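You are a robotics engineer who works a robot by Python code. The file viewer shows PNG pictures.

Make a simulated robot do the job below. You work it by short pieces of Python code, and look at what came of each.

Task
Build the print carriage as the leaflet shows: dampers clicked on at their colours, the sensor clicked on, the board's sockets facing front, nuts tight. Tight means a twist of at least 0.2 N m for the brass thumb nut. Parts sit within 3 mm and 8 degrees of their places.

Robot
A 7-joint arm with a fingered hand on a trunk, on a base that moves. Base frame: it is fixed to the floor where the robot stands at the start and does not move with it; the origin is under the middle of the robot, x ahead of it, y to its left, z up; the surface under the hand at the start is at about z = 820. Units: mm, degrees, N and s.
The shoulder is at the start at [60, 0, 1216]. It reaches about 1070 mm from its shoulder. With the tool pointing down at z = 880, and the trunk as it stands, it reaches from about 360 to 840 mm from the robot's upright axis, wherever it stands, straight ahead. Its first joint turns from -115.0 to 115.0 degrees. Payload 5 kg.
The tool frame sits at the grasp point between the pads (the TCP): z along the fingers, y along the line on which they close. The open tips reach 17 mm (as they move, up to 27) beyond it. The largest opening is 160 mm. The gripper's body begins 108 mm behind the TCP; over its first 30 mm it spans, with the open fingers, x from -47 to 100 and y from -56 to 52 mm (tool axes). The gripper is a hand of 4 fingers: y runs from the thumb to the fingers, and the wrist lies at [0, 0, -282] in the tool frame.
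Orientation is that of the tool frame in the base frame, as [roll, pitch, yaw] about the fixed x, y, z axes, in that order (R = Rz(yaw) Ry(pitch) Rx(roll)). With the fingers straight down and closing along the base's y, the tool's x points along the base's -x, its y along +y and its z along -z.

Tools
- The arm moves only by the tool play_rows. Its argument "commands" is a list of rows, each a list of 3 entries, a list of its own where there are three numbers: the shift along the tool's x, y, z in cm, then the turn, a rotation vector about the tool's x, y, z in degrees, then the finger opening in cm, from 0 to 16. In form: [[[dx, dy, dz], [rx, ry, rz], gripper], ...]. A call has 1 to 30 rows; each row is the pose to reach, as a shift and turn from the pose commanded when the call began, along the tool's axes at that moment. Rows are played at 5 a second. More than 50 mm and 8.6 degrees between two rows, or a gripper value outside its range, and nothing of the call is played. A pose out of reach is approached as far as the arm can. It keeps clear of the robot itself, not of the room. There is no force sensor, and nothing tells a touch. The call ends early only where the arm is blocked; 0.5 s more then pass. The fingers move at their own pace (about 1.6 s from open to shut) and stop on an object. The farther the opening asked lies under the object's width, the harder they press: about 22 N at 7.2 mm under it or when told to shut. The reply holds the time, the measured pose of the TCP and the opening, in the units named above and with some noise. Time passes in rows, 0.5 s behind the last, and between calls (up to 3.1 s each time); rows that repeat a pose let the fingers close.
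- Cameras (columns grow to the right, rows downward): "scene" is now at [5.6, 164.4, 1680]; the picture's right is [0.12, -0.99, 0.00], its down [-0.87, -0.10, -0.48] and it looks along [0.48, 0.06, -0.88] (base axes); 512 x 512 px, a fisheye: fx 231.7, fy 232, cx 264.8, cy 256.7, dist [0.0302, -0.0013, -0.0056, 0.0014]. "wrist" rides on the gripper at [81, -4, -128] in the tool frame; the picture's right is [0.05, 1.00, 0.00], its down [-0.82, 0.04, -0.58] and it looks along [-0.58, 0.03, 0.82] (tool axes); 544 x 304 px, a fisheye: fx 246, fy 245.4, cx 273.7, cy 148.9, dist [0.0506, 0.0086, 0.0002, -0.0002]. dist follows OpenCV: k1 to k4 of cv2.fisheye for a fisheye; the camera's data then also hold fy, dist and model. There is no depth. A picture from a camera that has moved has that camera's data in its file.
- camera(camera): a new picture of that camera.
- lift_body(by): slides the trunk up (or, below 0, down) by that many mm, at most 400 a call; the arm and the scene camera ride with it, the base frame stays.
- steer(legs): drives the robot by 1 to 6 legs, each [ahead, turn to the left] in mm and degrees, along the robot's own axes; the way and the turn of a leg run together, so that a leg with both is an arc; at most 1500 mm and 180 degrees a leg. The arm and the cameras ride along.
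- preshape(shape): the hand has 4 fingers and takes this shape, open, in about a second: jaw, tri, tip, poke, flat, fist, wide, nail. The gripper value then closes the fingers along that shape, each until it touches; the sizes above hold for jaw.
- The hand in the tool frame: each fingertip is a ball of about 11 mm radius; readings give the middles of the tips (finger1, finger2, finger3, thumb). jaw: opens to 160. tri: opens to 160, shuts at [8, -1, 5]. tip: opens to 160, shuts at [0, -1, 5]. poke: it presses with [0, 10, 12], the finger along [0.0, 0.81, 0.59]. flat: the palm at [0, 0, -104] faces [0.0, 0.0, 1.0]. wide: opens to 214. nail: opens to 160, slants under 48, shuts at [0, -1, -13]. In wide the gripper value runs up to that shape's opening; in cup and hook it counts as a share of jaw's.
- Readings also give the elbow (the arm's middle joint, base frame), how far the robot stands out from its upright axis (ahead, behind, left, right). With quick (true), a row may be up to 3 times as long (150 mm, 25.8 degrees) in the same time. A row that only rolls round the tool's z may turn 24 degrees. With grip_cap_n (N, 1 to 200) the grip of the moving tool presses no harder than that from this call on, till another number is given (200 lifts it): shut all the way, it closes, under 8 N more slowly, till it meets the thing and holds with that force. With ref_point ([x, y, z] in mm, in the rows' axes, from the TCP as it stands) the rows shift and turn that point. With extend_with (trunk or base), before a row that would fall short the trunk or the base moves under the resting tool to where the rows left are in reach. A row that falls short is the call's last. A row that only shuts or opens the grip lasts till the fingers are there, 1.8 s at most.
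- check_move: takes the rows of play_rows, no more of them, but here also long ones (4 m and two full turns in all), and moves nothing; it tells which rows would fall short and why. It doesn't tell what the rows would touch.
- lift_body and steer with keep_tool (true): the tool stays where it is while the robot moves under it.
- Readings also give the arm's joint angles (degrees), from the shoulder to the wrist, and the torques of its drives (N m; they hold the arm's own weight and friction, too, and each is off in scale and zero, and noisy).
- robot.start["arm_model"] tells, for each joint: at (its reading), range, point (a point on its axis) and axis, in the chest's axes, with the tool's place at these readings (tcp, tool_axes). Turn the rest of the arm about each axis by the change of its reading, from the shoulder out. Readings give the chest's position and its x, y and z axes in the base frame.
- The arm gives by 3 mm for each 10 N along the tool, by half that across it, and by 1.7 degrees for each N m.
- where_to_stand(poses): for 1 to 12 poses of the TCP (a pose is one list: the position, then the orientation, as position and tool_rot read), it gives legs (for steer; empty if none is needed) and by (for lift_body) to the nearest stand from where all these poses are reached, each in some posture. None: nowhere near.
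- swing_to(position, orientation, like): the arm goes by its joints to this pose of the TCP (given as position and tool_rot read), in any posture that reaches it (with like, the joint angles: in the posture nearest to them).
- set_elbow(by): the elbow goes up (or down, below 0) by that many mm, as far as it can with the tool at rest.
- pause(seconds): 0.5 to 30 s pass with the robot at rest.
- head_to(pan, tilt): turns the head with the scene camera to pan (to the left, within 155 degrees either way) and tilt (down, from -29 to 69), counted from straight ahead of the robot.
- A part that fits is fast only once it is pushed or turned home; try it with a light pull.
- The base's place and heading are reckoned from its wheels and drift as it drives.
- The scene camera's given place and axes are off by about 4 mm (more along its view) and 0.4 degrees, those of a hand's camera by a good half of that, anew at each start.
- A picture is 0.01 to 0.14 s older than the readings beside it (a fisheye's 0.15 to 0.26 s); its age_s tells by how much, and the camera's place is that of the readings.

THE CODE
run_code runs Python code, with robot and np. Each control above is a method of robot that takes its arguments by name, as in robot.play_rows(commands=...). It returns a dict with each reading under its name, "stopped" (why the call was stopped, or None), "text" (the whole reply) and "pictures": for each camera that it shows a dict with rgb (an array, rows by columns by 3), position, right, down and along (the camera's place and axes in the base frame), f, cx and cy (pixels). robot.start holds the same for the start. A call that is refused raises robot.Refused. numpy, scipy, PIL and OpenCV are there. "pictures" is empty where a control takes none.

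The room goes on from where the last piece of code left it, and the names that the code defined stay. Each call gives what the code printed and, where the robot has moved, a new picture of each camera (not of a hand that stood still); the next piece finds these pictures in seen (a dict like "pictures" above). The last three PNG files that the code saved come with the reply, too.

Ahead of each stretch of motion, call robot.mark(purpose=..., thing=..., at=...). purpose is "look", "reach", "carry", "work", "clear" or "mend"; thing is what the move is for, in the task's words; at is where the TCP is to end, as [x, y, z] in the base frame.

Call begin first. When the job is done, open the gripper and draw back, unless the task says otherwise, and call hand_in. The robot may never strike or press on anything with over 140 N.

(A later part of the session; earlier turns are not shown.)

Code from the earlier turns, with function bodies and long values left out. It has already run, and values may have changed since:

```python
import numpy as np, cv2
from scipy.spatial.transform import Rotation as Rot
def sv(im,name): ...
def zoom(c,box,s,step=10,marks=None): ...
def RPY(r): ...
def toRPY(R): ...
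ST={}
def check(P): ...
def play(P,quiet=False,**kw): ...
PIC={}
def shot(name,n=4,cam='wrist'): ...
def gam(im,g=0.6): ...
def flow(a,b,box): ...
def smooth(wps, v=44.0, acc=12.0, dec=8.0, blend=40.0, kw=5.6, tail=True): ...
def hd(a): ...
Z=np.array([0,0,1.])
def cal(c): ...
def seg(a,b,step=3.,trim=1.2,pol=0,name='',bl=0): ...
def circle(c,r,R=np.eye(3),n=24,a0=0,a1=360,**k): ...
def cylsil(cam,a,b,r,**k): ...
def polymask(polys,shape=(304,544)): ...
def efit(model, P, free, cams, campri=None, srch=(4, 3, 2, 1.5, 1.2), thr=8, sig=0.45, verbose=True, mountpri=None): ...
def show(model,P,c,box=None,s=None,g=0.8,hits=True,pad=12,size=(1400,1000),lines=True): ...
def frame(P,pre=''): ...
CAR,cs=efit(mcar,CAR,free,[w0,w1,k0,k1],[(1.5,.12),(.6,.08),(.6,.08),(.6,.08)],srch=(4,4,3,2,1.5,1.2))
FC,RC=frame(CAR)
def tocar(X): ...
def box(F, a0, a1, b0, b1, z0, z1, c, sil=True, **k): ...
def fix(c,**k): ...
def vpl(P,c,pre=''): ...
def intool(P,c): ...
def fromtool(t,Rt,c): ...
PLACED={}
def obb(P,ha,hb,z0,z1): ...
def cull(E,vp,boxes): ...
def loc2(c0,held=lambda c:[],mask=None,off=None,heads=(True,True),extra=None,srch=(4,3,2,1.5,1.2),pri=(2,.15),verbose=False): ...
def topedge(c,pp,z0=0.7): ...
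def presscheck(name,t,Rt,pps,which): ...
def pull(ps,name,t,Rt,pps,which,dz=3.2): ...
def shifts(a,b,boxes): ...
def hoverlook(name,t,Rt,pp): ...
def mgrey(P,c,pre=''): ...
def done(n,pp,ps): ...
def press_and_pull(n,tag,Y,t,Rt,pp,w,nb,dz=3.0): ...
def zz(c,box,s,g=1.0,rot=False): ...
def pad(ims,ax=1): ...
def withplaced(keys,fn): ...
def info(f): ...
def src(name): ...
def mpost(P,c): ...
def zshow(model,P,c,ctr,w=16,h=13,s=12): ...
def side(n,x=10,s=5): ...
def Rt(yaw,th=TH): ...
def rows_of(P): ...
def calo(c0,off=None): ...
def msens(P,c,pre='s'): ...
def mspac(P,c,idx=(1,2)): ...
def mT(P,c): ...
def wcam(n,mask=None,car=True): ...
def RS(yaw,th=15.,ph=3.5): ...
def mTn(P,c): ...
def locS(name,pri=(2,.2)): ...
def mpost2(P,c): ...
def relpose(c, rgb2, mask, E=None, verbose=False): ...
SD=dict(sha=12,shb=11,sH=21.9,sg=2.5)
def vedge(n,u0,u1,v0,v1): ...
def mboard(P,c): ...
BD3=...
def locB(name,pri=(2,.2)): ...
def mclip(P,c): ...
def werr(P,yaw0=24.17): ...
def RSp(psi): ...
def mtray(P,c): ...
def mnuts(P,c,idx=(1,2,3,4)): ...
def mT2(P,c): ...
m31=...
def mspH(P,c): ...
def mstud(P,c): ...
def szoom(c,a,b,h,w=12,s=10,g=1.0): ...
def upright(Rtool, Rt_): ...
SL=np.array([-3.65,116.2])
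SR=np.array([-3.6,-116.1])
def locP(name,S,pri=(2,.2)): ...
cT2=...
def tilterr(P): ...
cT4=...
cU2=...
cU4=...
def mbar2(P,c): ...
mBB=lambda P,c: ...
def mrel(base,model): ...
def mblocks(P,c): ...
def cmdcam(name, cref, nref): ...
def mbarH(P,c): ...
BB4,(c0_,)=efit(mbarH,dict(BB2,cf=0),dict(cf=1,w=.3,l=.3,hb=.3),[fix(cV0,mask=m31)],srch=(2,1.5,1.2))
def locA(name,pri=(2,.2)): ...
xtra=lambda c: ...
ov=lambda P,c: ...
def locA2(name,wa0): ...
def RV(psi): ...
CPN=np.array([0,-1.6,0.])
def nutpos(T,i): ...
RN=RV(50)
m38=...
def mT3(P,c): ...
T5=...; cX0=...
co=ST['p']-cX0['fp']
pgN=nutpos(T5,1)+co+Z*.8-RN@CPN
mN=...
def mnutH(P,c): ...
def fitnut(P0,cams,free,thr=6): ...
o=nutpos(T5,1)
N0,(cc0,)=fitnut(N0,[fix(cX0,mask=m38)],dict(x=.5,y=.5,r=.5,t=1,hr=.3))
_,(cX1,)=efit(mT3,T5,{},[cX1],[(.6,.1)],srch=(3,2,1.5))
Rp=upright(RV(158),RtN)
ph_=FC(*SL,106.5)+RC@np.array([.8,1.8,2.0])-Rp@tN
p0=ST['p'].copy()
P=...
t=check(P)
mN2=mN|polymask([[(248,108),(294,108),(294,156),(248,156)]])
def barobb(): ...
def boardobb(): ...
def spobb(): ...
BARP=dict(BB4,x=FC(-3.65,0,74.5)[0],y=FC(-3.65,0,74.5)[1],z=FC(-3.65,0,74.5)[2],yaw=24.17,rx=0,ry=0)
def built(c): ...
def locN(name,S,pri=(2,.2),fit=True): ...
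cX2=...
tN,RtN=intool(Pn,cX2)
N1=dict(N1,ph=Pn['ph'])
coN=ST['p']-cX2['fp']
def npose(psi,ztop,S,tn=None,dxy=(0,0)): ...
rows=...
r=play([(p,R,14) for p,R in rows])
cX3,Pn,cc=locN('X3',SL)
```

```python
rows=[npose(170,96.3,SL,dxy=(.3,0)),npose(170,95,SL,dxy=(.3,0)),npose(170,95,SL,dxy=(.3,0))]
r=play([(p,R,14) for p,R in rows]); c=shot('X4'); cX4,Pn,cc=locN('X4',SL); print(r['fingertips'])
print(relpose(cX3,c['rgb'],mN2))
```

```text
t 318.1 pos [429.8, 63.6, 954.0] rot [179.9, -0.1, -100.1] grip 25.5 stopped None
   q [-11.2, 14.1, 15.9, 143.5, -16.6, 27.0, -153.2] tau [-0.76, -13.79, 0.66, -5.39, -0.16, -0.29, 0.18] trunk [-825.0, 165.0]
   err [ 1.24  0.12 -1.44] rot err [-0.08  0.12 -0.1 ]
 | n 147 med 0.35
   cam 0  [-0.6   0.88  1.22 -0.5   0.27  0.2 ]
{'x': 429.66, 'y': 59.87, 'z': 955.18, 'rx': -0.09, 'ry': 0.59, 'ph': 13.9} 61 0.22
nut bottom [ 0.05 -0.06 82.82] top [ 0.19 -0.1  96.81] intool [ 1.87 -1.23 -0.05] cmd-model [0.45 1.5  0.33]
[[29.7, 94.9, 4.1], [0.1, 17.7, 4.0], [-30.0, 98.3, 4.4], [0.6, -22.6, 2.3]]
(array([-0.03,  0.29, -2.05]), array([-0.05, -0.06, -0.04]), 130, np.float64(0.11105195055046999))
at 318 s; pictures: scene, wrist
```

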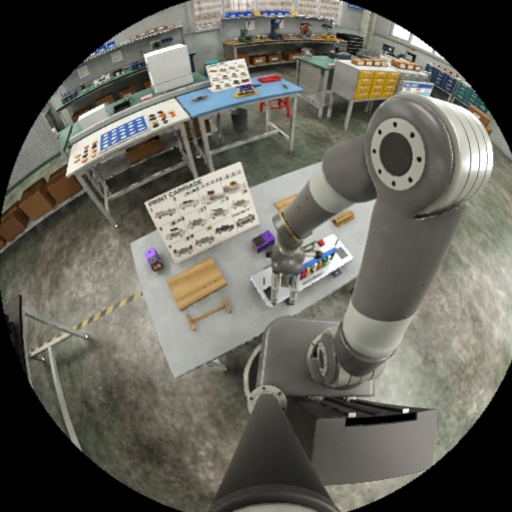

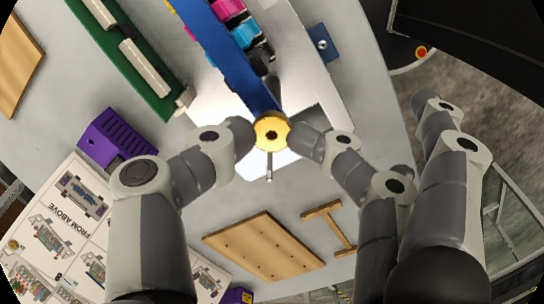

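```python
rows=[npose(170,93.7,SL,dxy=(.3,0)),npose(170,92.5,SL,dxy=(.3,0)),npose(170,92.5,SL,dxy=(.3,0))]
r=play([(p,R,14) for p,R in rows]); c=shot('X5'); print(r['fingertips'])
print(relpose(cX3,c['rgb'],mN2), flow(PIC['X3']['rgb'],c['rgb'],(258,114,284,156)))
```

```text
t 318.7 pos [429.0, 63.5, 951.1] rot [179.9, -0.1, -100.1] grip 25.1 stopped None
   q [-11.3, 14.5, 15.7, 143.5, -16.8, 26.5, -152.8] tau [0.87, -14.35, -0.24, -5.62, -0.19, -0.02, 0.1] trunk [-825.0, 165.0]
   err [ 0.44  0.02 -1.84] rot err [-0.08  0.12 -0.1 ]
[[29.7, 94.9, 4.1], [0.1, 17.7, 4.0], [-30.0, 98.3, 4.4], [0.6, -22.6, 2.3]]
(array([ 0.35,  0.38, -4.57]), array([-0.01, -0.1 ,  0.05]), 131, np.float64(0.10477270729582197)) [ 0.08 -0.07]
at 319 s; pictures: scene, wrist
```

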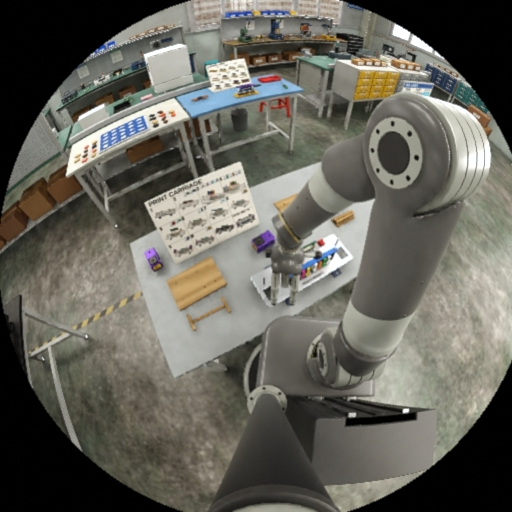

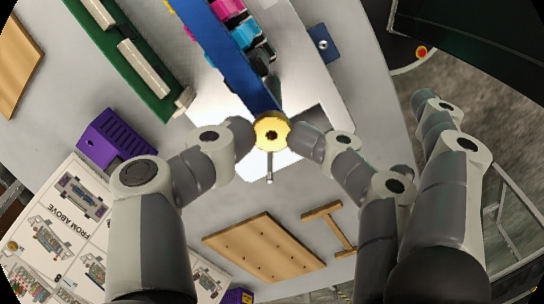

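```python
rows=[npose(170,91.2,SL,dxy=(.2,0)),npose(170,90,SL,dxy=(.2,0)),npose(170,90,SL,dxy=(.2,0))]
r=play([(p,R,14) for p,R in rows]); c=shot('X6'); print(r['fingertips'])
print(relpose(cX3,c['rgb'],mN2), flow(PIC['X3']['rgb'],c['rgb'],(258,114,284,156)))
```

```text
t 319.4 pos [428.9, 63.3, 951.1] rot [-180.0, -0.1, -100.1] grip 25.1 stopped None
   q [-11.3, 14.7, 15.6, 143.5, -16.9, 26.3, -152.6] tau [0.78, -12.52, -0.2, -4.99, -0.36, -0.04, 0.05] trunk [-825.0, 165.0]
   err [ 0.43 -0.14  0.66] rot err [-0.1   0.02 -0.1 ]
[[29.7, 94.9, 4.1], [0.1, 17.7, 4.0], [-30.0, 98.3, 4.4], [0.1, -21.0, 3.6]]
(array([ 0.07,  0.09, -5.88]), array([ 0.02, -0.04, -0.01]), 113, np.float64(0.07019993056827806)) [0.14 0.81]
at 319 s; pictures: scene, wrist
```

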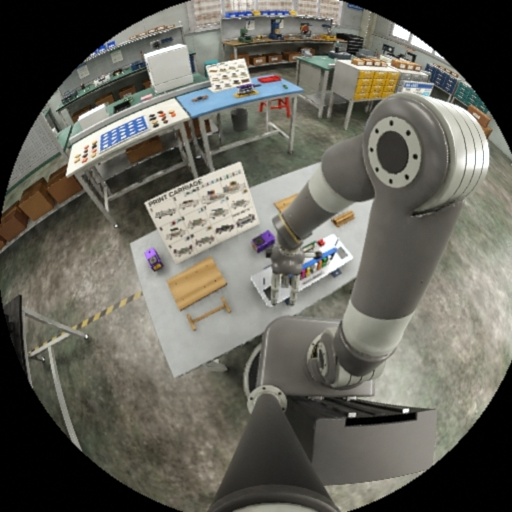

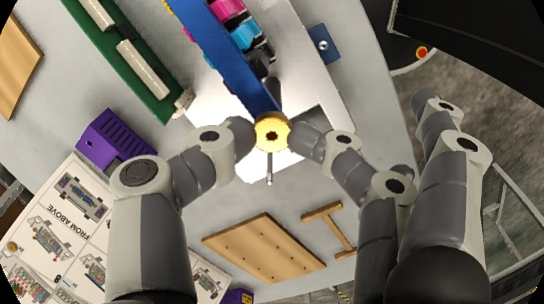

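```python
tN=np.array([1.7,-1.3,-.2])
def turnrows(psi0,psi1,z0,z1,S,g,tn=None,step=23.5,dxy=(.2,0),ease=True):
    D=abs(psi1-psi0); s=np.sign(psi1-psi0)
    n=int(np.ceil(D/step+ (1.6 if ease else 0))); w=np.ones(n)
    if ease and n>4: w[0]=.45; w[-1]=.25; w[-2]=.7
    f=np.cumsum(w)/w.sum()
    return [npose(psi0+s*D*x,z0+(z1-z0)*x,S,tn,dxy)+(g,) for x in f]
rows=turnrows(170,-143,90.2,89.8,SL,14); print(len(rows),check(rows))
try: r=play(rows)
except robot.Refused as e:
    print('refused',e); r=None
if r is not None:
    print(r['fingertips'],r["joints allow a turn about the tool's z of"]); c=shot('X7'); cX7,Pn,cc=locN('X7',SL)
    print(flow(PIC['X3']['rgb'],c['rgb'],(258,114,284,156)))
    sv(pad([show(lambda P,c:cX7['E'],CAR,cX7,box=(60,0,480,304),s=2.4),show(lambda P,c:mnutH(P,c)+[circle(FC(*SL,86),2),circle(FC(*SL,74.5),3.4)],Pn,cc,box=(245,85,300,160),s=9.5,g=.7)]),'a.png')
```

```text
15 every row is in reach

t 322.8 pos [428.0, 62.3, 950.2] rot [179.9, -0.1, -53.1] grip 24.8 stopped None
   q [-84.3, 28.3, -62.5, 143.8, 40.8, 38.1, 100.6] tau [-0.85, -11.5, -5.04, -5.1, -0.04, -0.54, 0.05] trunk [-825.0, 165.0]
   err [ 0.42 -0.06 -0.02] rot err [-0.14  0.02 -0.1 ]
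[[29.7, 94.9, 4.1], [0.1, 17.7, 4.0], [-29.9, 94.2, 4.9], [0.1, -21.0, 3.6]] [130.0, -360.0]
 | n 170 med 0.27
   cam 0  [-0.92  0.12 -0.81  0.13  0.12  0.52]
Traceback (most recent call last):
  File "code189", line 13, in <module>
    print(r['fingertips'],r["joints allow a turn about the tool's z of"]); c=shot('X7'); cX7,Pn,cc=locN('X7',SL)
                                                                                                   ~~~~^^^^^^^^^
  File "code184", line 15, in locN
    Pn,(cc,)=fitnut(P0,[fix(c,mask=mN)],dict(x=1.5,y=1.5,z=.5,rx=1.5,ry=1.5))
             ~~~~~~^^^^^^^^^^^^^^^^^^^^^^^^^^^^^^^^^^^^^^^^^^^^^^^^^^^^^^^^^^
  File "code183", line 17, in fitnut
    Q,cs=efit(mnutH,dict(P0,ph=P0.get('ph',0)+ph),dict(free,ph=8),cams,srch=(3,2,1.5,1.2),verbose=False,thr=thr); sc=np.minimum(efit.e**2,.25).sum()-.15*len(efit.e)
         ~~~~^^^^^^^^^^^^^^^^^^^^^^^^^^^^^^^^^^^^^^^^^^^^^^^^^^^^^^^^^^^^^^^^^^^^^^^^^^^^^^^^^^^^^^^^^^^^^^^^^^^
ValueError: operands could not be broadcast together with shapes (56,2) (66,2)
at 323 s; pictures: scene, wrist
```

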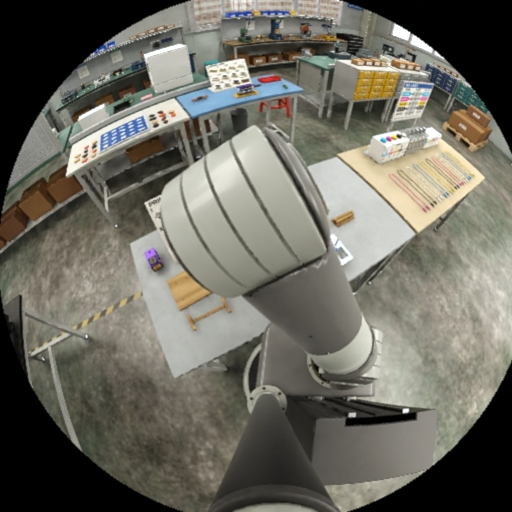

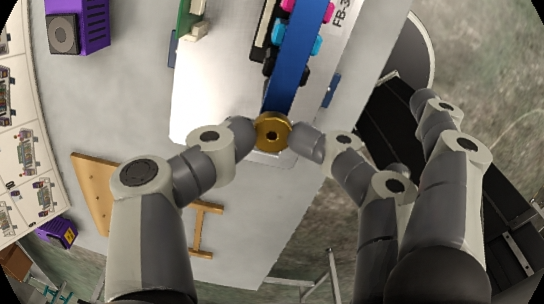

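```python
def mnutH(P,c):
    F,R=frame(P); E=[circle(F(0,0,0),P['hr'],R,n=16,name='nh')]; rr=P['r']
    for k in range(12):
        a0,a1=P['ph']+30*k,P['ph']+30*k+30; m=np.cos(np.radians(P['ph0']+30*k+15-P['az']))
        if m<-.3: E.append(seg(F(*(rr*hd(a0)[:2]),0),F(*(rr*hd(a1)[:2]),0),1.2,.6,name='top'))
        elif m>.3: E.append(seg(F(*(rr*hd(a0)[:2]),-P['t']),F(*(rr*hd(a1)[:2]),-P['t']),1.2,.6,name='low'))
    return E
def fitnut(P0,cams,free,thr=6,quiet=False):
    best=None; d=vpl(P0,cams[0]); az=np.degrees(np.arctan2(d[1],d[0]))
    for ph in(0,7.5,15,22.5):
        p=P0.get('ph',0)+ph
        Q,cs=efit(mnutH,dict(P0,ph=p,ph0=p,az=az),dict(free,ph=8),cams,srch=(3,2,1.5,1.2),verbose=False,thr=thr); sc=np.minimum(efit.e**2,.25).sum()-.15*len(efit.e)
        if best is None or sc<best[0]: best=(sc,Q,cs,len(efit.e),np.median(np.abs(efit.e)))
    if not quiet: print({k:round(float(best[1][k]),2) for k in list(free)+['ph']},best[3],round(best[4],2))
    return best[1],best[2]
BRD=dict(BD3,x=FC(71.8,.2,1)[0],y=FC(71.8,.2,1)[1],z=FC(0,0,1)[2],yaw=24.25,rx=0,ry=0)
SNS=dict(SD,sx=FC(72.1,-122,0)[0],sy=FC(72.1,-122,0)[1],sz=FC(0,0,.3)[2],syaw=24.17)
def mextra(P,c,hid=[]):
    F,R=frame(P['bar']); E=box(F,-P['bar']['w'],P['bar']['w'],-127.9,127.9,-7.6,0,c,sil=True,step=4,trim=3,name='bar')
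    sp=[]
    for s in(SL,SR): sp+=cylsil(c,FC(*s,1),FC(*s,64),7.78,step=4,name='sp')
    E+=cull(sp,c['position'],[barobb()]+[obb(Q,15.8,7.8,0.8,42.8) for Q in PLACED.values()])
    F,R=frame(P['brd']); v=vpl(P['brd'],c); s=-np.sign(v[0])*.8
    B=[seg(F(s,-79,60),F(s,79,60),5,name='brd')]+[seg(F(s if v[1]*e>80 else -s,e*80,39),F(s if v[1]*e>80 else -s,e*80,59),3,name='brd') for e in(1,-1)]
    E+=cull(B+msens(SNS,c),c['position'],[barobb()])
    return cull(E,c['position'],hid) if hid else E
XT=dict(bar=BARP,brd=BRD)
def flat2(P): return dict(bar=dict(BARP,x=P['ax'],y=P['ay'],z=P['az'],yaw=P['ayaw'],w=P['aw']),brd=dict(BRD,x=P['bx'],y=P['by'],z=P['bz'],yaw=P['byaw']))
PX=dict(ax=BARP['x'],ay=BARP['y'],az=BARP['z'],ayaw=24.17,aw=8.94,bx=BRD['x'],by=BRD['y'],bz=BRD['z'],byaw=24.25)
cX7=loc2(cal(PIC['X7']),held=built,mask=mN2); cV7b=loc2(cal(PIC['V7']),held=built,mask=m31)
def mall(P,c): return c['E']+mextra(flat2(P),c) if c.get('bar',1) else c['E']+[e for e in mextra(flat2(P),c) if e['name'] in('brd','prong','base')]
cams=[cX2,cX3,cX7,cV7b,dict(cT2,bar=0),dict(cT4,bar=0),dict(cU2,bar=0),dict(cU4,bar=0)]
PX1,cs=efit(mall,PX,dict(ax=1,ay=.3,az=1,ayaw=.3,aw=.3,bx=1,by=1,bz=1.5,byaw=.3),cams,[(1.5,.15)]*len(cams),srch=(3,2,1.5,1.2))
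XT=flat2(PX1); print(tocar([PX1['ax'],PX1['ay'],PX1['az']]),tocar([PX1['bx'],PX1['by'],PX1['bz']]))
def locN(name,S,pri=(2,.2),ztop=None):
    c=loc2(cal(PIC[name]),held=built,mask=mN2,verbose=False,pri=pri,extra=lambda c:mextra(XT,c))
    P0=dict(N1,**fromtool(tN,RtN,c))
    Pn,(cc,)=fitnut(P0,[fix(c,mask=mN)],dict(x=1.5,y=1.5,z=.7,rx=1,ry=1),quiet=True)
    F,R_=frame(Pn); top=tocar(F(0,0,0))-[*S,0]
    # height at which the line of sight through the hole's middle meets the stud's axis
    d=tocar(F(0,0,0))-tocar(c['position']); k=-(top[:2]@d[:2])/(d[:2]@d[:2])
    print(name,'nut top',top,'on the axis: z %.1f'%(top[2]+k*d[2]),'intool',intool(Pn,c)[0],'tcp z %.1f'%tocar(c['fp'])[2],'cmd-model',RC.T@(PIC[name]['cp']-c['fp']),'n',c['n'])
    return c,Pn,cc
for n in['X2','X3','X4','X5','X6','X7']: cX,Pn,cc=locN(n,SL)
sv(pad([show(lambda P,c:cX['E'],CAR,cX,box=(120,0,400,200),s=3.4),show(lambda P,c:mnutH(P,c)+[circle(FC(*SL,86),2),circle(FC(*SL,74.5),3.4)],Pn,cc,box=(245,85,300,160),s=9.5,g=.7)]),'a.png')
```

```text
ax=477.13(0.15)  ay=-46.01(0.27)  az=932.12(0.24)  ayaw=24.28(0.04)  aw=8.86(0.03)  bx=545.75(0.14)  by=-15.49(0.10)  bz=860.42(0.27)  byaw=24.34(0.06) | n 3562 med 0.23
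   cam 0  [-0.44 -0.29 -0.85  0.16 -0.08 -0.14]
   cam 1  [ 0.07  0.13 -0.43 -0.05  0.08  0.08]
   cam 2  [-0.26 -0.2  -0.06  0.09 -0.05  0.32]
   cam 3  [-0.02 -0.05 -0.58 -0.05 -0.02 -0.02]
   cam 4  [ 0.1  -0.04 -0.31 -0.03 -0.01 -0.01]
   cam 5  [ 0.04 -0.03 -0.06  0.02 -0.02  0.  ]
   cam 6  [-0.28  0.13 -0.87 -0.15 -0.05 -0.17]
   cam 7  [ 0.01  0.02 -0.67 -0.19  0.04 -0.02]
[-3.5   0.07 73.76] [71.6  -0.18  2.06]
X2 nut top [ -0.59  -0.15 106.15] on the axis: z 105.3 intool [ 1.74 -1.44 -0.64] tcp z 105.5 cmd-model [1.34 1.82 3.04] n 339
X3 nut top [-1.   -0.44 97.89] on the axis: z 96.4 intool [ 1.91 -1.12 -0.73] tcp z 97.2 cmd-model [1.23 1.87 2.42] n 242
X4 nut top [-0.83 -0.23 94.82] on the axis: z 93.8 intool [ 1.83 -1.21  0.08] tcp z 94.9 cmd-model [1.47 1.69 2.18] n 238
X5 nut top [-0.35 -0.25 92.62] on the axis: z 92.0 intool [ 1.88 -1.31  0.12] tcp z 92.7 cmd-model [1.05 1.61 1.84] n 242
X6 nut top [-0.57 -0.3  92.01] on the axis: z 91.1 intool [ 1.68 -1.36 -0.78] tcp z 91.2 cmd-model [1.32 1.79 0.84] n 247
X7 nut top [-0.26 -0.4  91.2 ] on the axis: z 90.7 intool [ 1.72 -1.23 -0.82] tcp z 90.4 cmd-model [1.17 2.04 1.47] n 226
at 323 s; pictures: a.png
```

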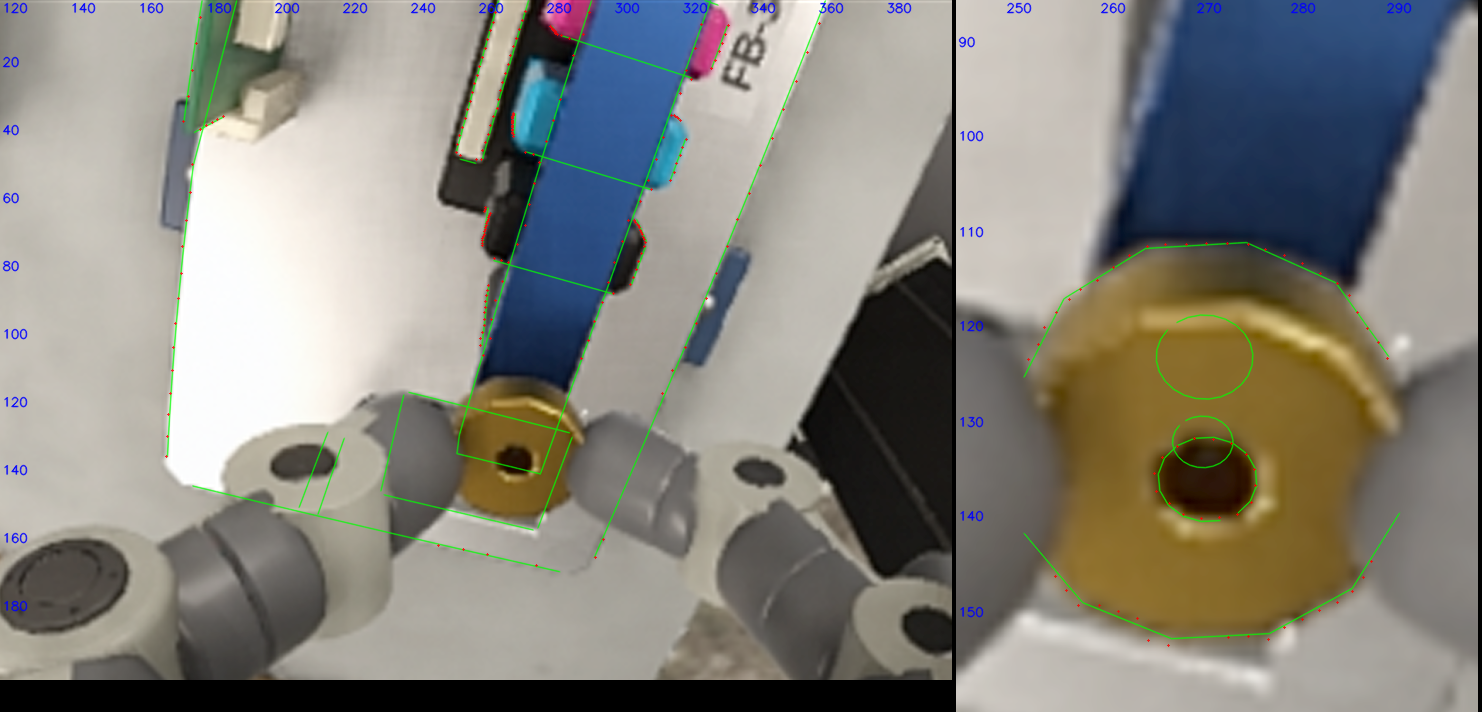

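```python
tC=np.array([0.2,-1.5,0.])   # pinch middle for the re-grips
psi_end=-143
def windback(psi_end,psi0,zt,S,g=34,dxy=(.2,0)):
    p,R=ST['p'],ST['R']
    rows=[(p,R,g)]+turnrows(psi_end,psi0,zt+2.3,zt+2.3,S,g,tC,dxy=dxy)
    rows[-1]=npose(psi0,zt+.8,S,tC,dxy)+(g,); rows.append(npose(psi0,zt,S,tC,dxy)+(g,))
    return rows
rows=windback(-143,170,91.8,SL,dxy=(.6,.2)); print(len(rows),check(rows))
r=play(rows); print(r['fingertips']); c=shot('X8')
mN=polymask([[(85,304),(105,200),(108,172),(150,150),(181,135),(186,120),(226,110),(246,114),(254,128),(254,148),(240,168),(236,190),(190,212),(196,304)],[(291,130),(298,116),(356,126),(405,165),(410,92),(450,84),(510,150),(500,304),(340,304),(347,205),(316,172),(290,150)]])
mNo=m31|m38; mNo2=mNo|polymask([[(248,105),(294,105),(294,156),(248,156)]])
def seeN(name,S,z0,pri=(2,.2),hid=built,ph=None):
    c=loc2(cal(PIC[name]),held=hid,mask=mNo2,verbose=False,pri=pri,extra=lambda c:mextra(XT,c))
    o=FC(*S,z0); P0=dict(N1,x=o[0],y=o[1],z=o[2],yaw=0,rx=0,ry=0,ph=0)
    Pn,(cc,)=fitnut(P0,[fix(c,mask=mNo)],dict(x=.35,y=.35,z=2.5,rx=.3,ry=.3),quiet=True)
    print(name,'nut top',tocar(frame(Pn)[0](0,0,0))-[*S,0],'ph %.1f'%(Pn['ph']%30),'intool',intool(Pn,c)[0],'tcp z %.1f'%tocar(c['fp'])[2],'cmd-model',RC.T@(PIC[name]['cp']-c['fp']),'n',c['n'])
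    return c,Pn,cc
cX8,Pn,cc=seeN('X8',SL,91)
sv(pad([show(lambda P,c:cX8['E'],CAR,cX8,box=(120,0,400,200),s=3.4),show(lambda P,c:mnutH(P,c)+[circle(FC(*SL,86),2),circle(FC(*SL,73.8),3.4)],Pn,cc,box=(240,85,305,160),s=9.5,g=.7)]),'a.png')
```

```text
17 every row is in reach

Traceback (most recent call last):
  File "code191", line 9, in <module>
    r=play(rows); print(r['fingertips']); c=shot('X8')
Refused: row 2 steps farther than a row can; nothing moved
at 323 s; pictures: scene, wrist
```

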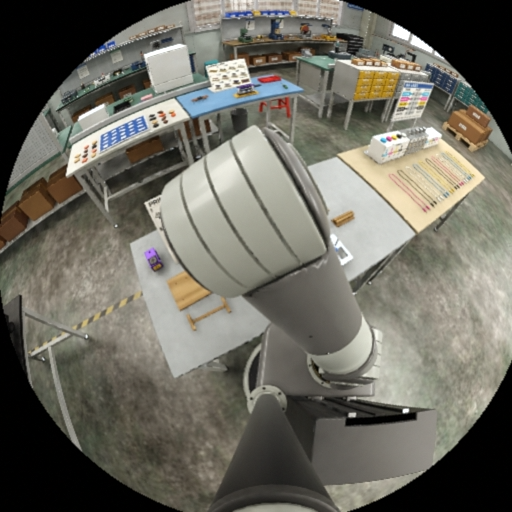

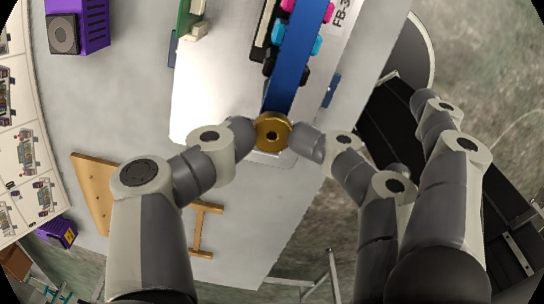

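```python
def psis(psi0,psi1,step=23.5):
    D=abs(psi1-psi0); s=np.sign(psi1-psi0); n=int(np.ceil((D-16)/step-1e-9)); 
    w=[8.]+[(D-16)/n]*n+[8.]
    return psi0+s*np.cumsum(w)
def windback(psi_end,psi0,zt,S,g=34,dxy=(.2,0),up=2.3):
    ps_=psis(psi_end,psi0)
    rows=[(ST['p'],ST['R'],g)]+[npose(x,zt+up,S,tC,dxy)+(g,) for x in ps_[:-1]]+[npose(psi0,zt+.7,S,tC,dxy)+(g,),npose(psi0,zt,S,tC,dxy)+(g,)]
    return rows
rows=windback(-143,170,91.8,SL,dxy=(.6,.2)); print(len(rows))
r=play(rows); print(r['fingertips']); c=shot('X8')
mNo=m31|m38; mNo2=mNo|polymask([[(248,105),(294,105),(294,156),(248,156)]])
def seeN(name,S,z0,pri=(2,.2),hid=built,ph=None):
    c=loc2(cal(PIC[name]),held=hid,mask=mNo2,verbose=False,pri=pri,extra=lambda c:mextra(XT,c))
    o=FC(*S,z0); P0=dict(N1,x=o[0],y=o[1],z=o[2],yaw=0,rx=0,ry=0,ph=0)
    Pn,(cc,)=fitnut(P0,[fix(c,mask=mNo)],dict(x=.35,y=.35,z=2.5,rx=.3,ry=.3),quiet=True)
    print(name,'nut top',tocar(frame(Pn)[0](0,0,0))-[*S,0],'ph %.1f'%(Pn['ph']%30),'intool',intool(Pn,c)[0],'tcp z %.1f'%tocar(c['fp'])[2],'cmd-model',RC.T@(PIC[name]['cp']-c['fp']),'n',c['n'])
    return c,Pn,cc
cX8,Pn,cc=seeN('X8',SL,91)
sv(pad([show(lambda P,c:cX8['E'],CAR,cX8,box=(120,0,400,200),s=3.4),show(lambda P,c:mnutH(P,c)+[circle(FC(*SL,86),2),circle(FC(*SL,73.8),3.4)],Pn,cc,box=(240,85,305,160),s=9.5,g=.7)]),'a.png')
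```

```text
17
t 327.3 pos [428.9, 62.1, 951.7] rot [180.0, -0.1, -99.9] grip 34.5 stopped None
   q [-15.4, 14.3, 11.4, 143.7, -14.4, 25.9, -155.2] tau [-0.52, -14.1, 0.34, -6.04, 0.0, -0.19, 0.16] trunk [-825.0, 165.0]
   err [ 0.42 -0.49 -0.72] rot err [-0.1   0.02  0.1 ]
[[29.8, 124.6, -14.5], [0.1, 27.5, 5.6], [-30.1, 125.6, -15.0], [0.2, -29.9, 3.7]]
X8 nut top [-0.25  0.13 89.84] ph 20.7 intool [-0.24 -0.77  2.01] tcp z 91.8 cmd-model [1.25 2.5  2.21] n 250
at 327 s; pictures: scene, wrist, a.png
```

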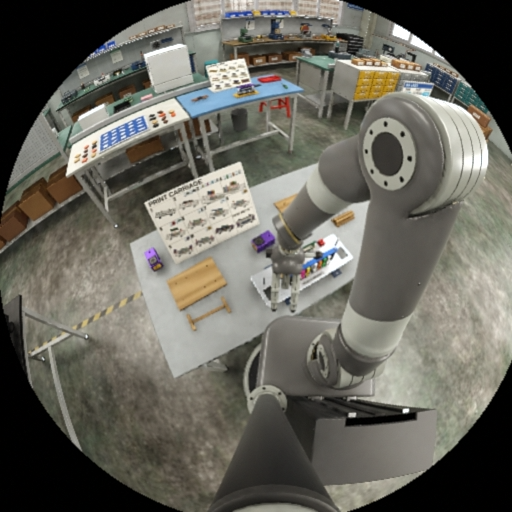

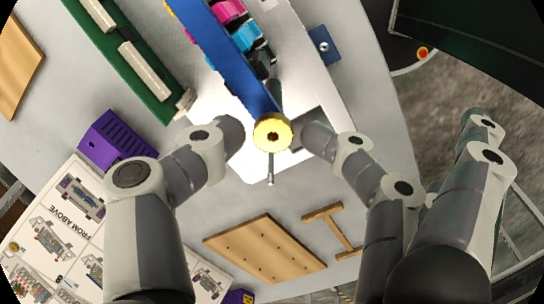

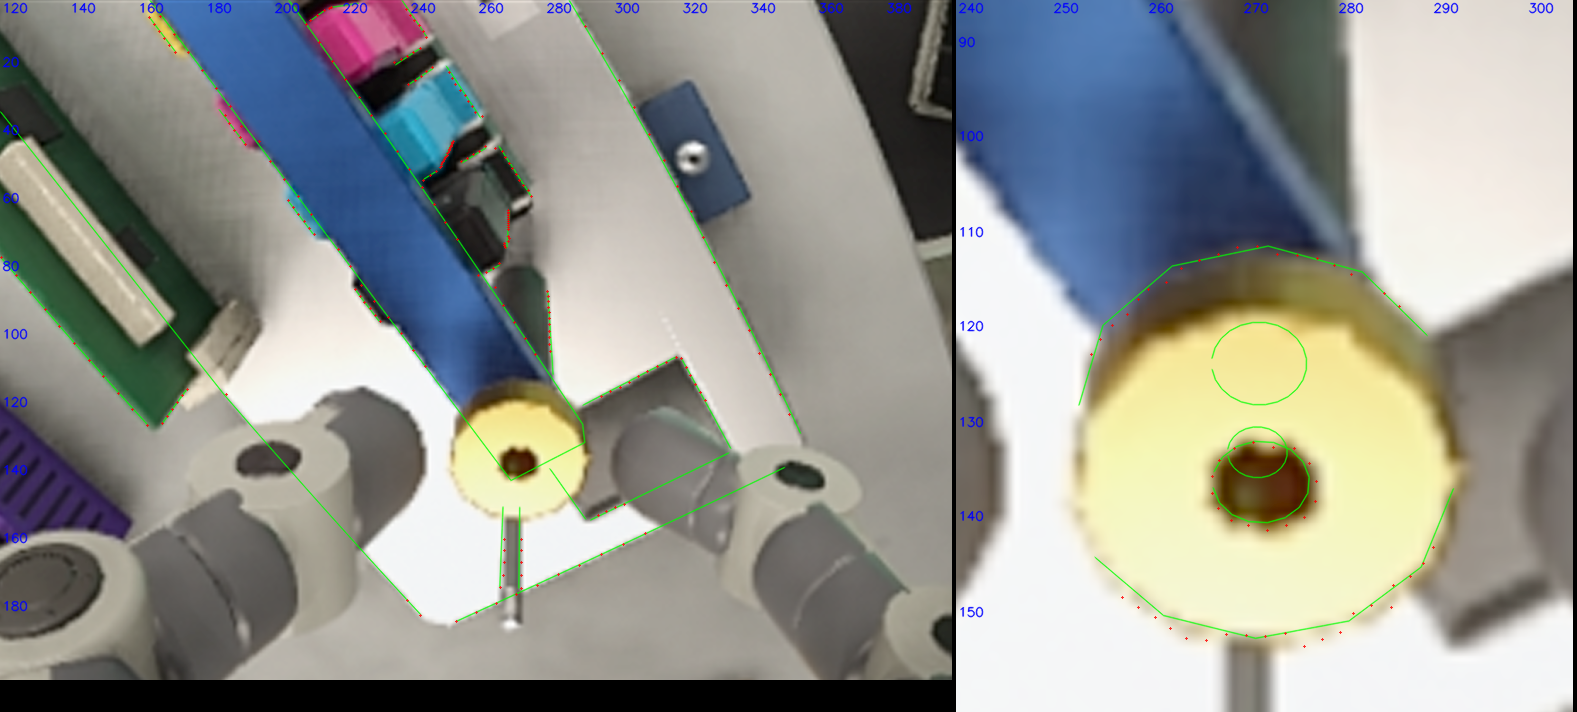

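```python
def stroke(psi0,psi1,z0,z1,S,dxy,close=True,g=14,tn=None):
    tn=tC if tn is None else tn
    ps_=psis(psi0,psi1); zz_=z0+(z1-z0)*(ps_-psi0)/(psi1-psi0)
    return ([(ST['p'],ST['R'],g)] if close else [])+[npose(x,z,S,tn,dxy)+(g,) for x,z in zip(ps_,zz_)]
def tau7(n=12):
    return np.mean([robot.camera(camera='wrist')['joint torques'][6] for i in range(n)])
DX=(.7,.3)
r=play(stroke(170,-143,91.3,90.5,SL,DX)); print(r['fingertips']); c=shot('X9'); 
try: print('tau7',tau7(),robot.camera(camera='wrist').keys())
except Exception as e: print(e)
tN=np.array([0,-1.4,1.5]); cX9,Pn,cc=locN('X9',SL)
sv(pad([zoom(cX9,(150,40,400,220),4,20),show(mnutH,Pn,cc,box=(245,85,300,160),s=9.5,g=.7)]),'a.png')
```

```text
t 331.5 pos [429.4, 61.5, 951.2] rot [-179.7, 0.1, -53.2] grip 21.3 stopped None
   q [-85.5, 29.3, -64.3, 143.8, 42.3, 39.5, 98.2] tau [-0.3, -12.82, -5.17, -6.57, 0.43, -0.37, 0.08] trunk [-825.0, 165.0]
   err [ 0.74 -0.02  0.08] rot err [ 0.26 -0.18 -0.2 ]
[[30.0, 108.1, -2.5], [0.0, 19.1, 5.9], [-29.6, 98.4, 4.5], [-0.3, -21.8, 3.5]]
'joint torques'
X9 nut top [-0.1   0.63 87.2 ] on the axis: z 88.2 intool [ 0.15 -0.69  0.77] tcp z 88.0 cmd-model [0.76 1.2  4.79] n 88
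at 331 s; pictures: scene, wrist, a.png
```

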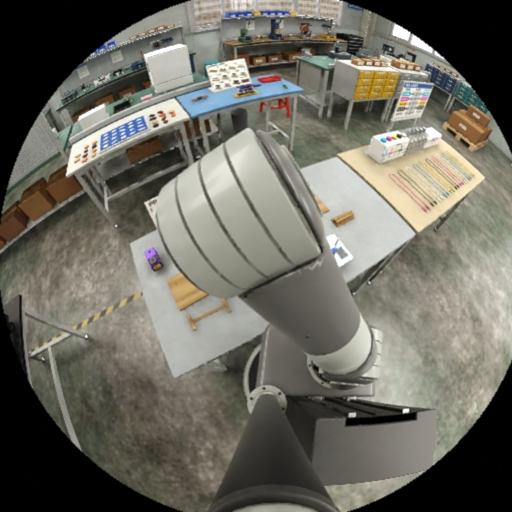

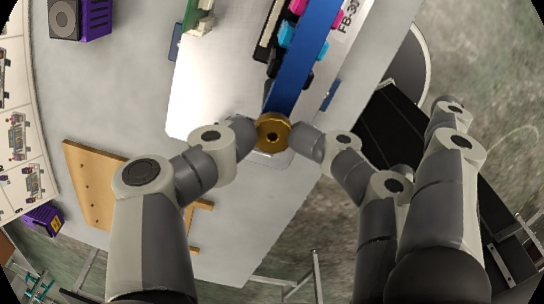

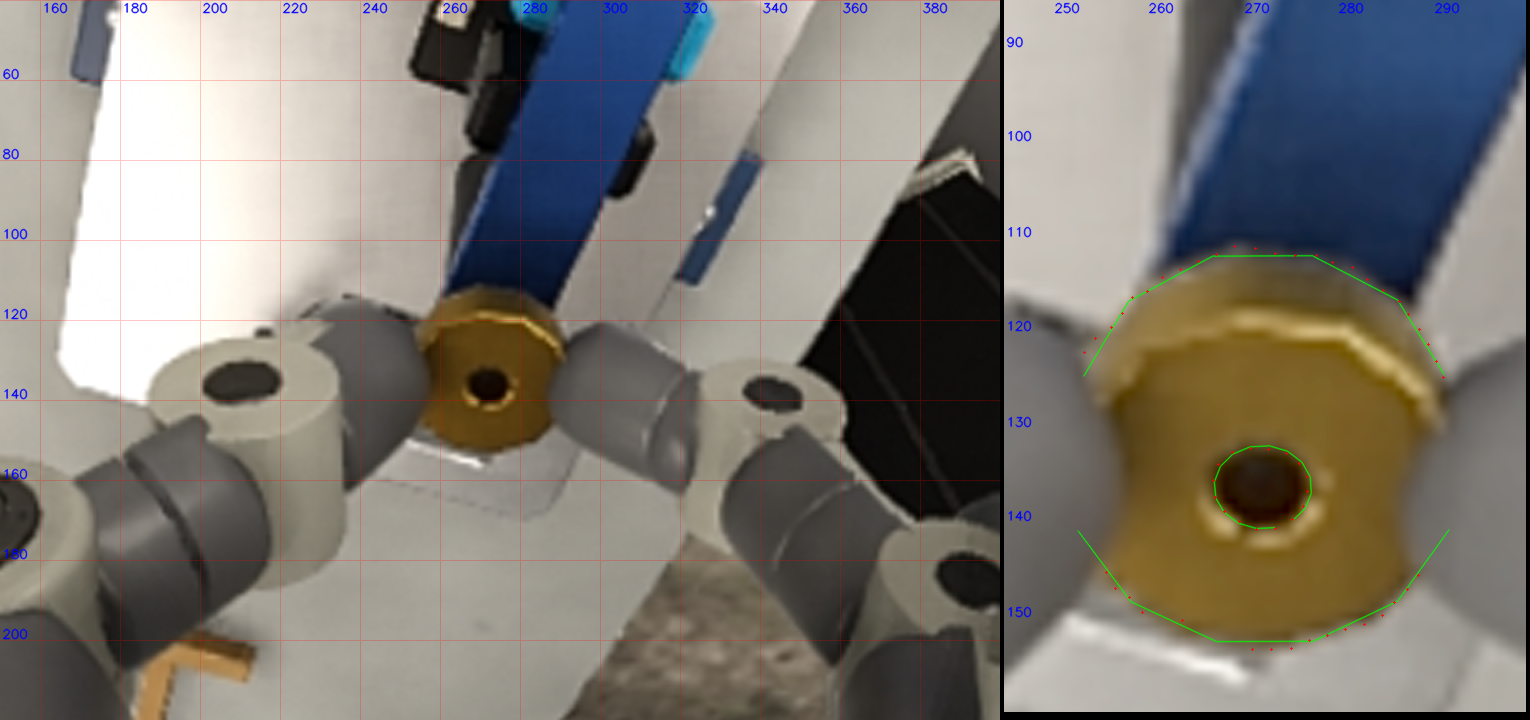

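```python
rows=windback(-143,170,91.3,SL,dxy=DX)
r=play(rows); c=shot('XA'); cXA,Pn,cc=seeN('XA',SL,89)
print(relpose(cX8,c['rgb'],mNo2),flow(PIC['X8']['rgb'],c['rgb'],(262,128,280,146)))
sv(pad([gam(zoom(PIC[k],(240,100,305,165),10,10),1.2) for k in('X8','XA')]),'a.png')
```

```text
t 335.9 pos [428.8, 63.1, 950.9] rot [180.0, -0.1, -99.6] grip 34.0 stopped None
   q [-15.6, 14.5, 11.0, 143.6, -14.1, 25.9, -155.8] tau [-0.64, -14.41, 0.02, -6.12, 0.04, -0.15, -0.02] trunk [-825.0, 165.0]
   err [ 0.26  0.38 -1.02] rot err [-0.1   0.02  0.4 ]
XA nut top [-0.39  0.27 88.48] ph 16.1 intool [-0.09 -0.89  3.02] tcp z 91.5 cmd-model [1.5  2.27 2.05] n 250
(array([ 0.03,  0.39, -0.05]), array([ 0.17,  0.05, -0.97]), 191, np.float64(0.12910274517938514)) [-0.47 -1.05]
at 336 s; pictures: scene, wrist, a.png
```

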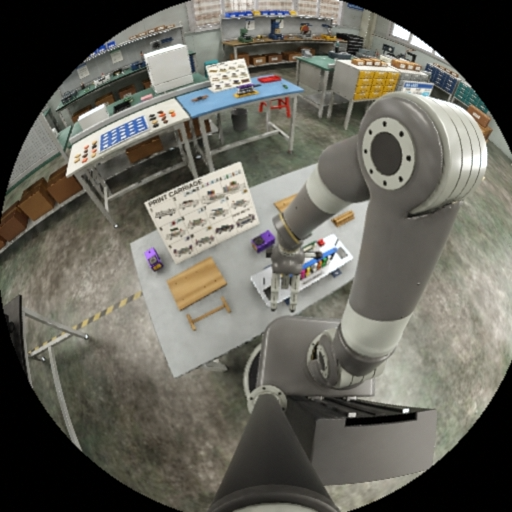

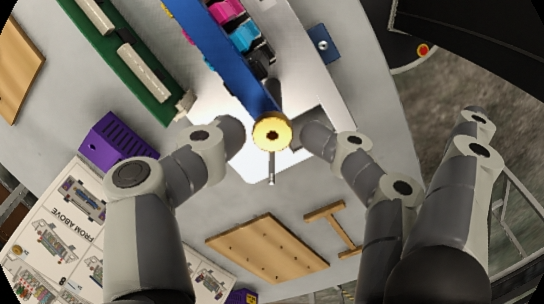

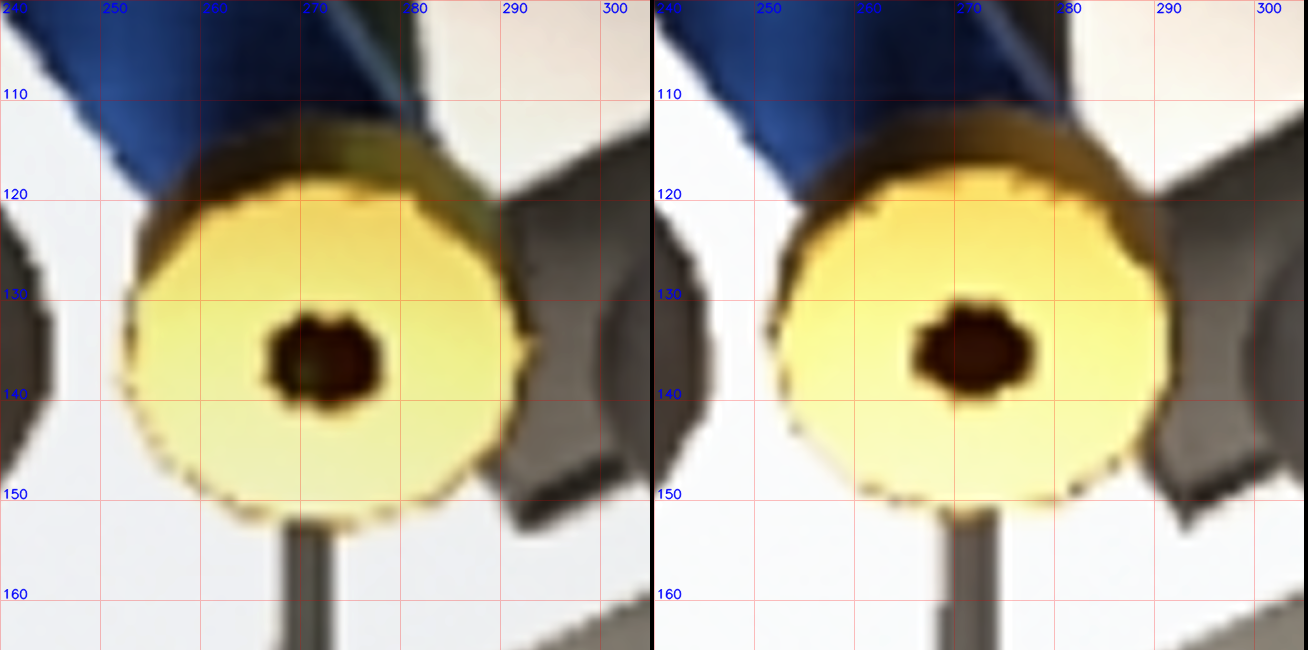

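```python
def brief7(r,psi): print('psi %.0f t %.1f tau7 %.2f tau %s g %.1f tips %s roterr %.2f zerr %.1f'%(psi,r['clock'],r['joint torques'][6],r['joint torques'][:6],r['grip_width'],[r['fingertips'][1],r['fingertips'][3]],Rot.from_matrix(RPY(r['tool_rot'])@ST['R'].T).as_rotvec(degrees=True)[2],r['position'][2]-ST['p'][2]))
def tighten(psi,zt,S,dxy,first,step,psimin,tag,close=True,lim=.3,zmin=90.0):
    seq=[]; d=first
    while psi-psimin>5:
        d=min(d,psi-psimin); z1=max(zmin,zt-d/360*1.5)
        if d>17: rows=stroke(psi,psi-d,zt,z1,S,dxy,close)
        else: rows=[npose(psi-d*f,z1,S,tC,dxy)+(14,) for f in(.5,1)]
        r=play(rows,quiet=True); close=False; psi-=d; zt=z1; brief7(r,psi); d=step; seq.append(r['joint torques'][6])
        if r['stopped'] or abs(r['joint torques'][6]-.09)>lim: break
    return psi,zt,seq
psi,zt,seq=tighten(170,90.8,SL,DX,130,40,-150,'X')
c=shot('XB'); sv(gam(zoom(c,(200,80,350,200),7,10),.8),'a.png')
```

```text
psi 40 t 338.5 tau7 0.08 tau [-1.64, -14.46, -0.19, -9.64, 0.34, -1.23] g 20.1 tips [[0.7, 18.8, 5.6], [0.0, -22.7, 4.5]] roterr -0.50 zerr -1.9
psi 0 t 339.7 tau7 0.12 tau [0.41, -13.86, -1.92, -8.74, 0.04, -1.57] g 20.1 tips [[0.7, 18.8, 5.6], [0.0, -22.7, 4.5]] roterr -0.50 zerr -1.7
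psi -40 t 341.0 tau7 0.04 tau [-0.16, -13.83, -2.43, -9.04, 0.09, -1.55] g 20.1 tips [[0.7, 18.8, 5.6], [0.0, -22.7, 4.5]] roterr -0.30 zerr -1.6
psi -80 t 342.1 tau7 0.08 tau [1.18, -12.37, -4.95, -6.59, -0.12, -1.05] g 20.0 tips [[0.7, 18.8, 5.6], [0.0, -22.7, 4.5]] roterr -0.20 zerr -1.6
psi -120 t 343.2 tau7 0.13 tau [0.14, -12.34, -5.85, -6.99, -0.33, -0.92] g 20.0 tips [[0.0, 19.3, 5.4], [0.0, -22.7, 4.5]] roterr -0.20 zerr -1.8
psi -150 t 344.2 tau7 0.13 tau [-0.22, -12.39, -6.34, -5.5, -0.39, -0.44] g 20.1 tips [[0.0, 19.3, 5.4], [0.3, -21.5, 4.1]] roterr -0.30 zerr -1.7
at 344 s; pictures: scene, wrist, a.png
```

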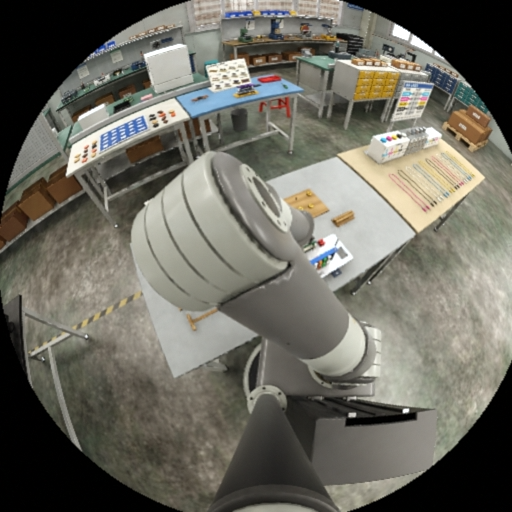

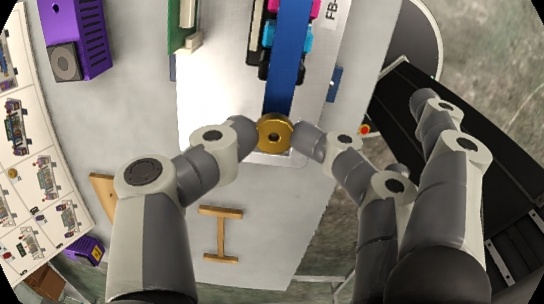

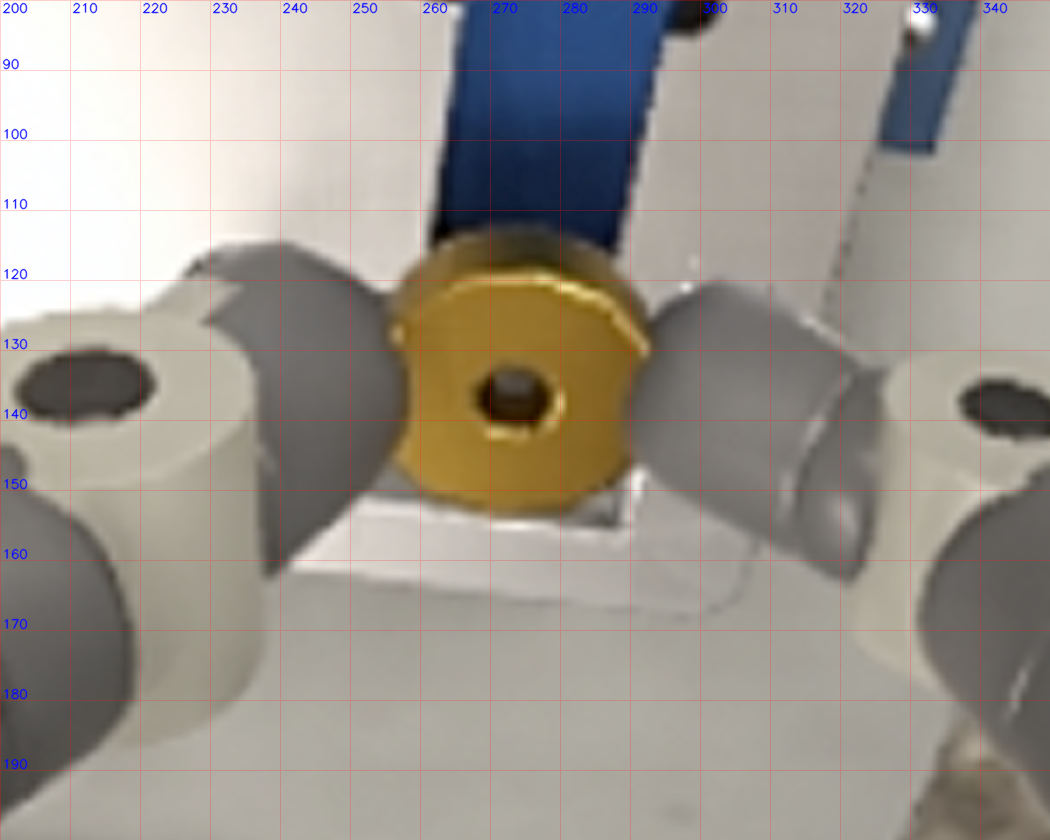

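```python
rows=windback(-150,170,90.8,SL,dxy=DX)+[npose(170,90.8,SL,tC,DX)+(34,)]
r=play(rows); c=shot('XC'); cXC,Pn,cc=seeN('XC',SL,87.5)
print(relpose(cXA,c['rgb'],mNo2),flow(PIC['XA']['rgb'],c['rgb'],(256,106,290,122)))
sv(pad([gam(zoom(PIC[k],(240,100,305,165),7.5,10),1.0) for k in('X8','XA','XC')]),'a.png')
```

```text
t 348.8 pos [429.6, 61.2, 950.5] rot [-179.9, 0.1, -99.8] grip 34.1 stopped None
   q [-16.9, 14.5, 9.5, 143.7, -12.6, 25.5, -157.0] tau [-0.8, -13.69, 0.16, -4.97, 0.11, -0.27, 0.17] trunk [-825.0, 165.0]
   err [ 1.06 -1.52 -0.92] rot err [ 0.08 -0.12  0.2 ]
XC nut top [-0.11  0.2  88.3 ] ph 21.7 intool [-0.16 -0.56  1.94] tcp z 90.2 cmd-model [1.   2.59 2.81] n 240
(array([ 0.32, -0.4 , -1.76]), array([0.07, 0.01, 1.69]), 179, np.float64(0.17060922640716503)) [0.66 1.18]
at 349 s; pictures: scene, wrist, a.png
```

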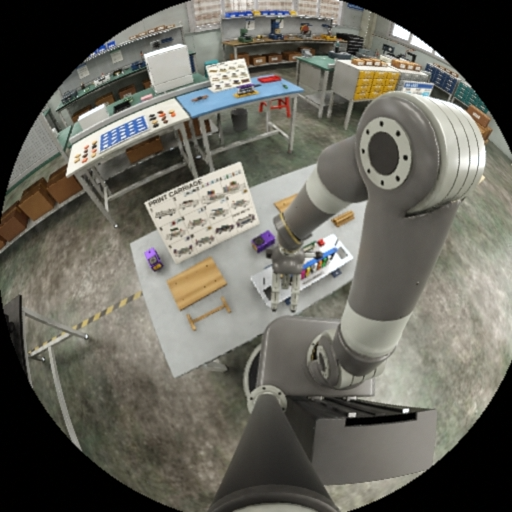

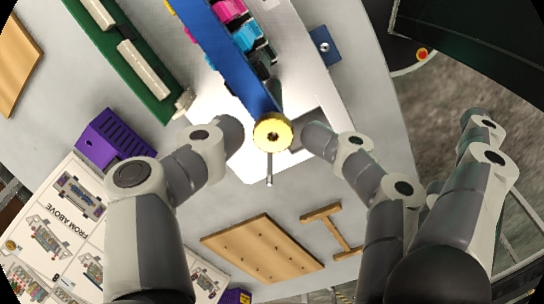

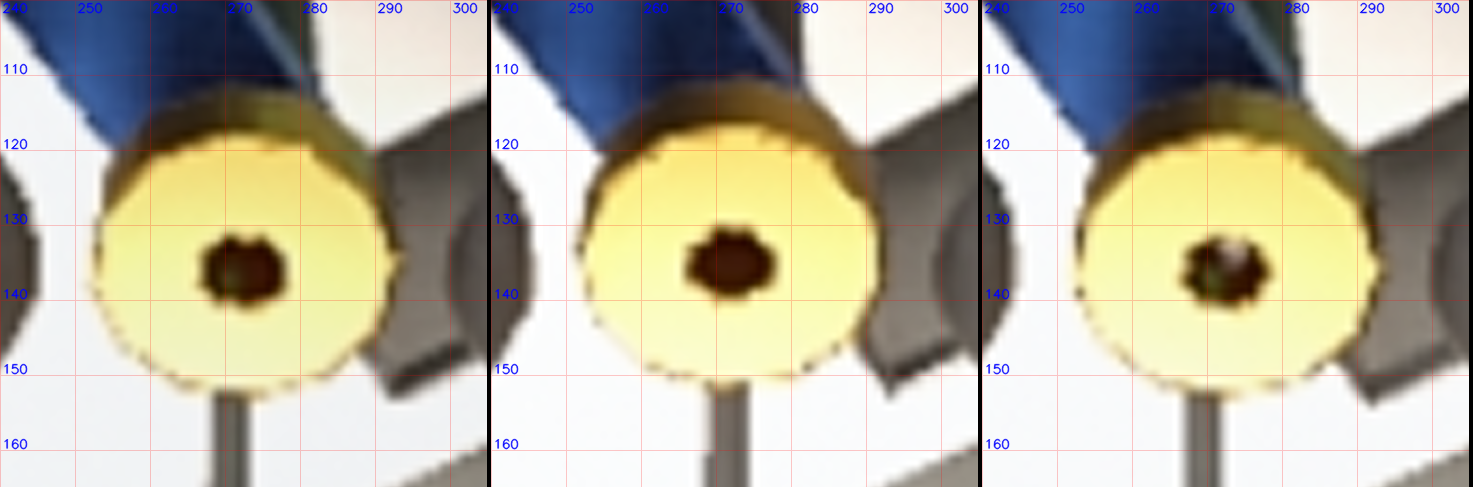

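```python
psi,zt,seq=tighten(170,90.3,SL,DX,160,80,-150,'X',zmin=89.6)
c=shot('XD'); sv(gam(zoom(c,(200,80,350,200),7,10),.8),'a.png')
```

```text
psi 10 t 351.8 tau7 0.14 tau [-0.6, -14.56, -1.75, -8.5, 0.09, -1.08] g 20.2 tips [[0.3, 18.4, 5.4], [0.2, -23.0, 3.7]] roterr -0.30 zerr -1.6
psi -70 t 353.2 tau7 0.11 tau [-0.45, -13.56, -3.8, -9.73, 0.23, -1.17] g 20.2 tips [[0.3, 18.4, 5.4], [0.2, -23.0, 3.7]] roterr -0.60 zerr -0.7
psi -150 t 354.5 tau7 0.16 tau [0.5, -13.7, -6.47, -7.66, 0.47, -0.71] g 20.1 tips [[0.3, 18.4, 5.4], [0.2, -22.6, 4.2]] roterr -0.60 zerr -1.9
at 355 s; pictures: scene, wrist, a.png
```

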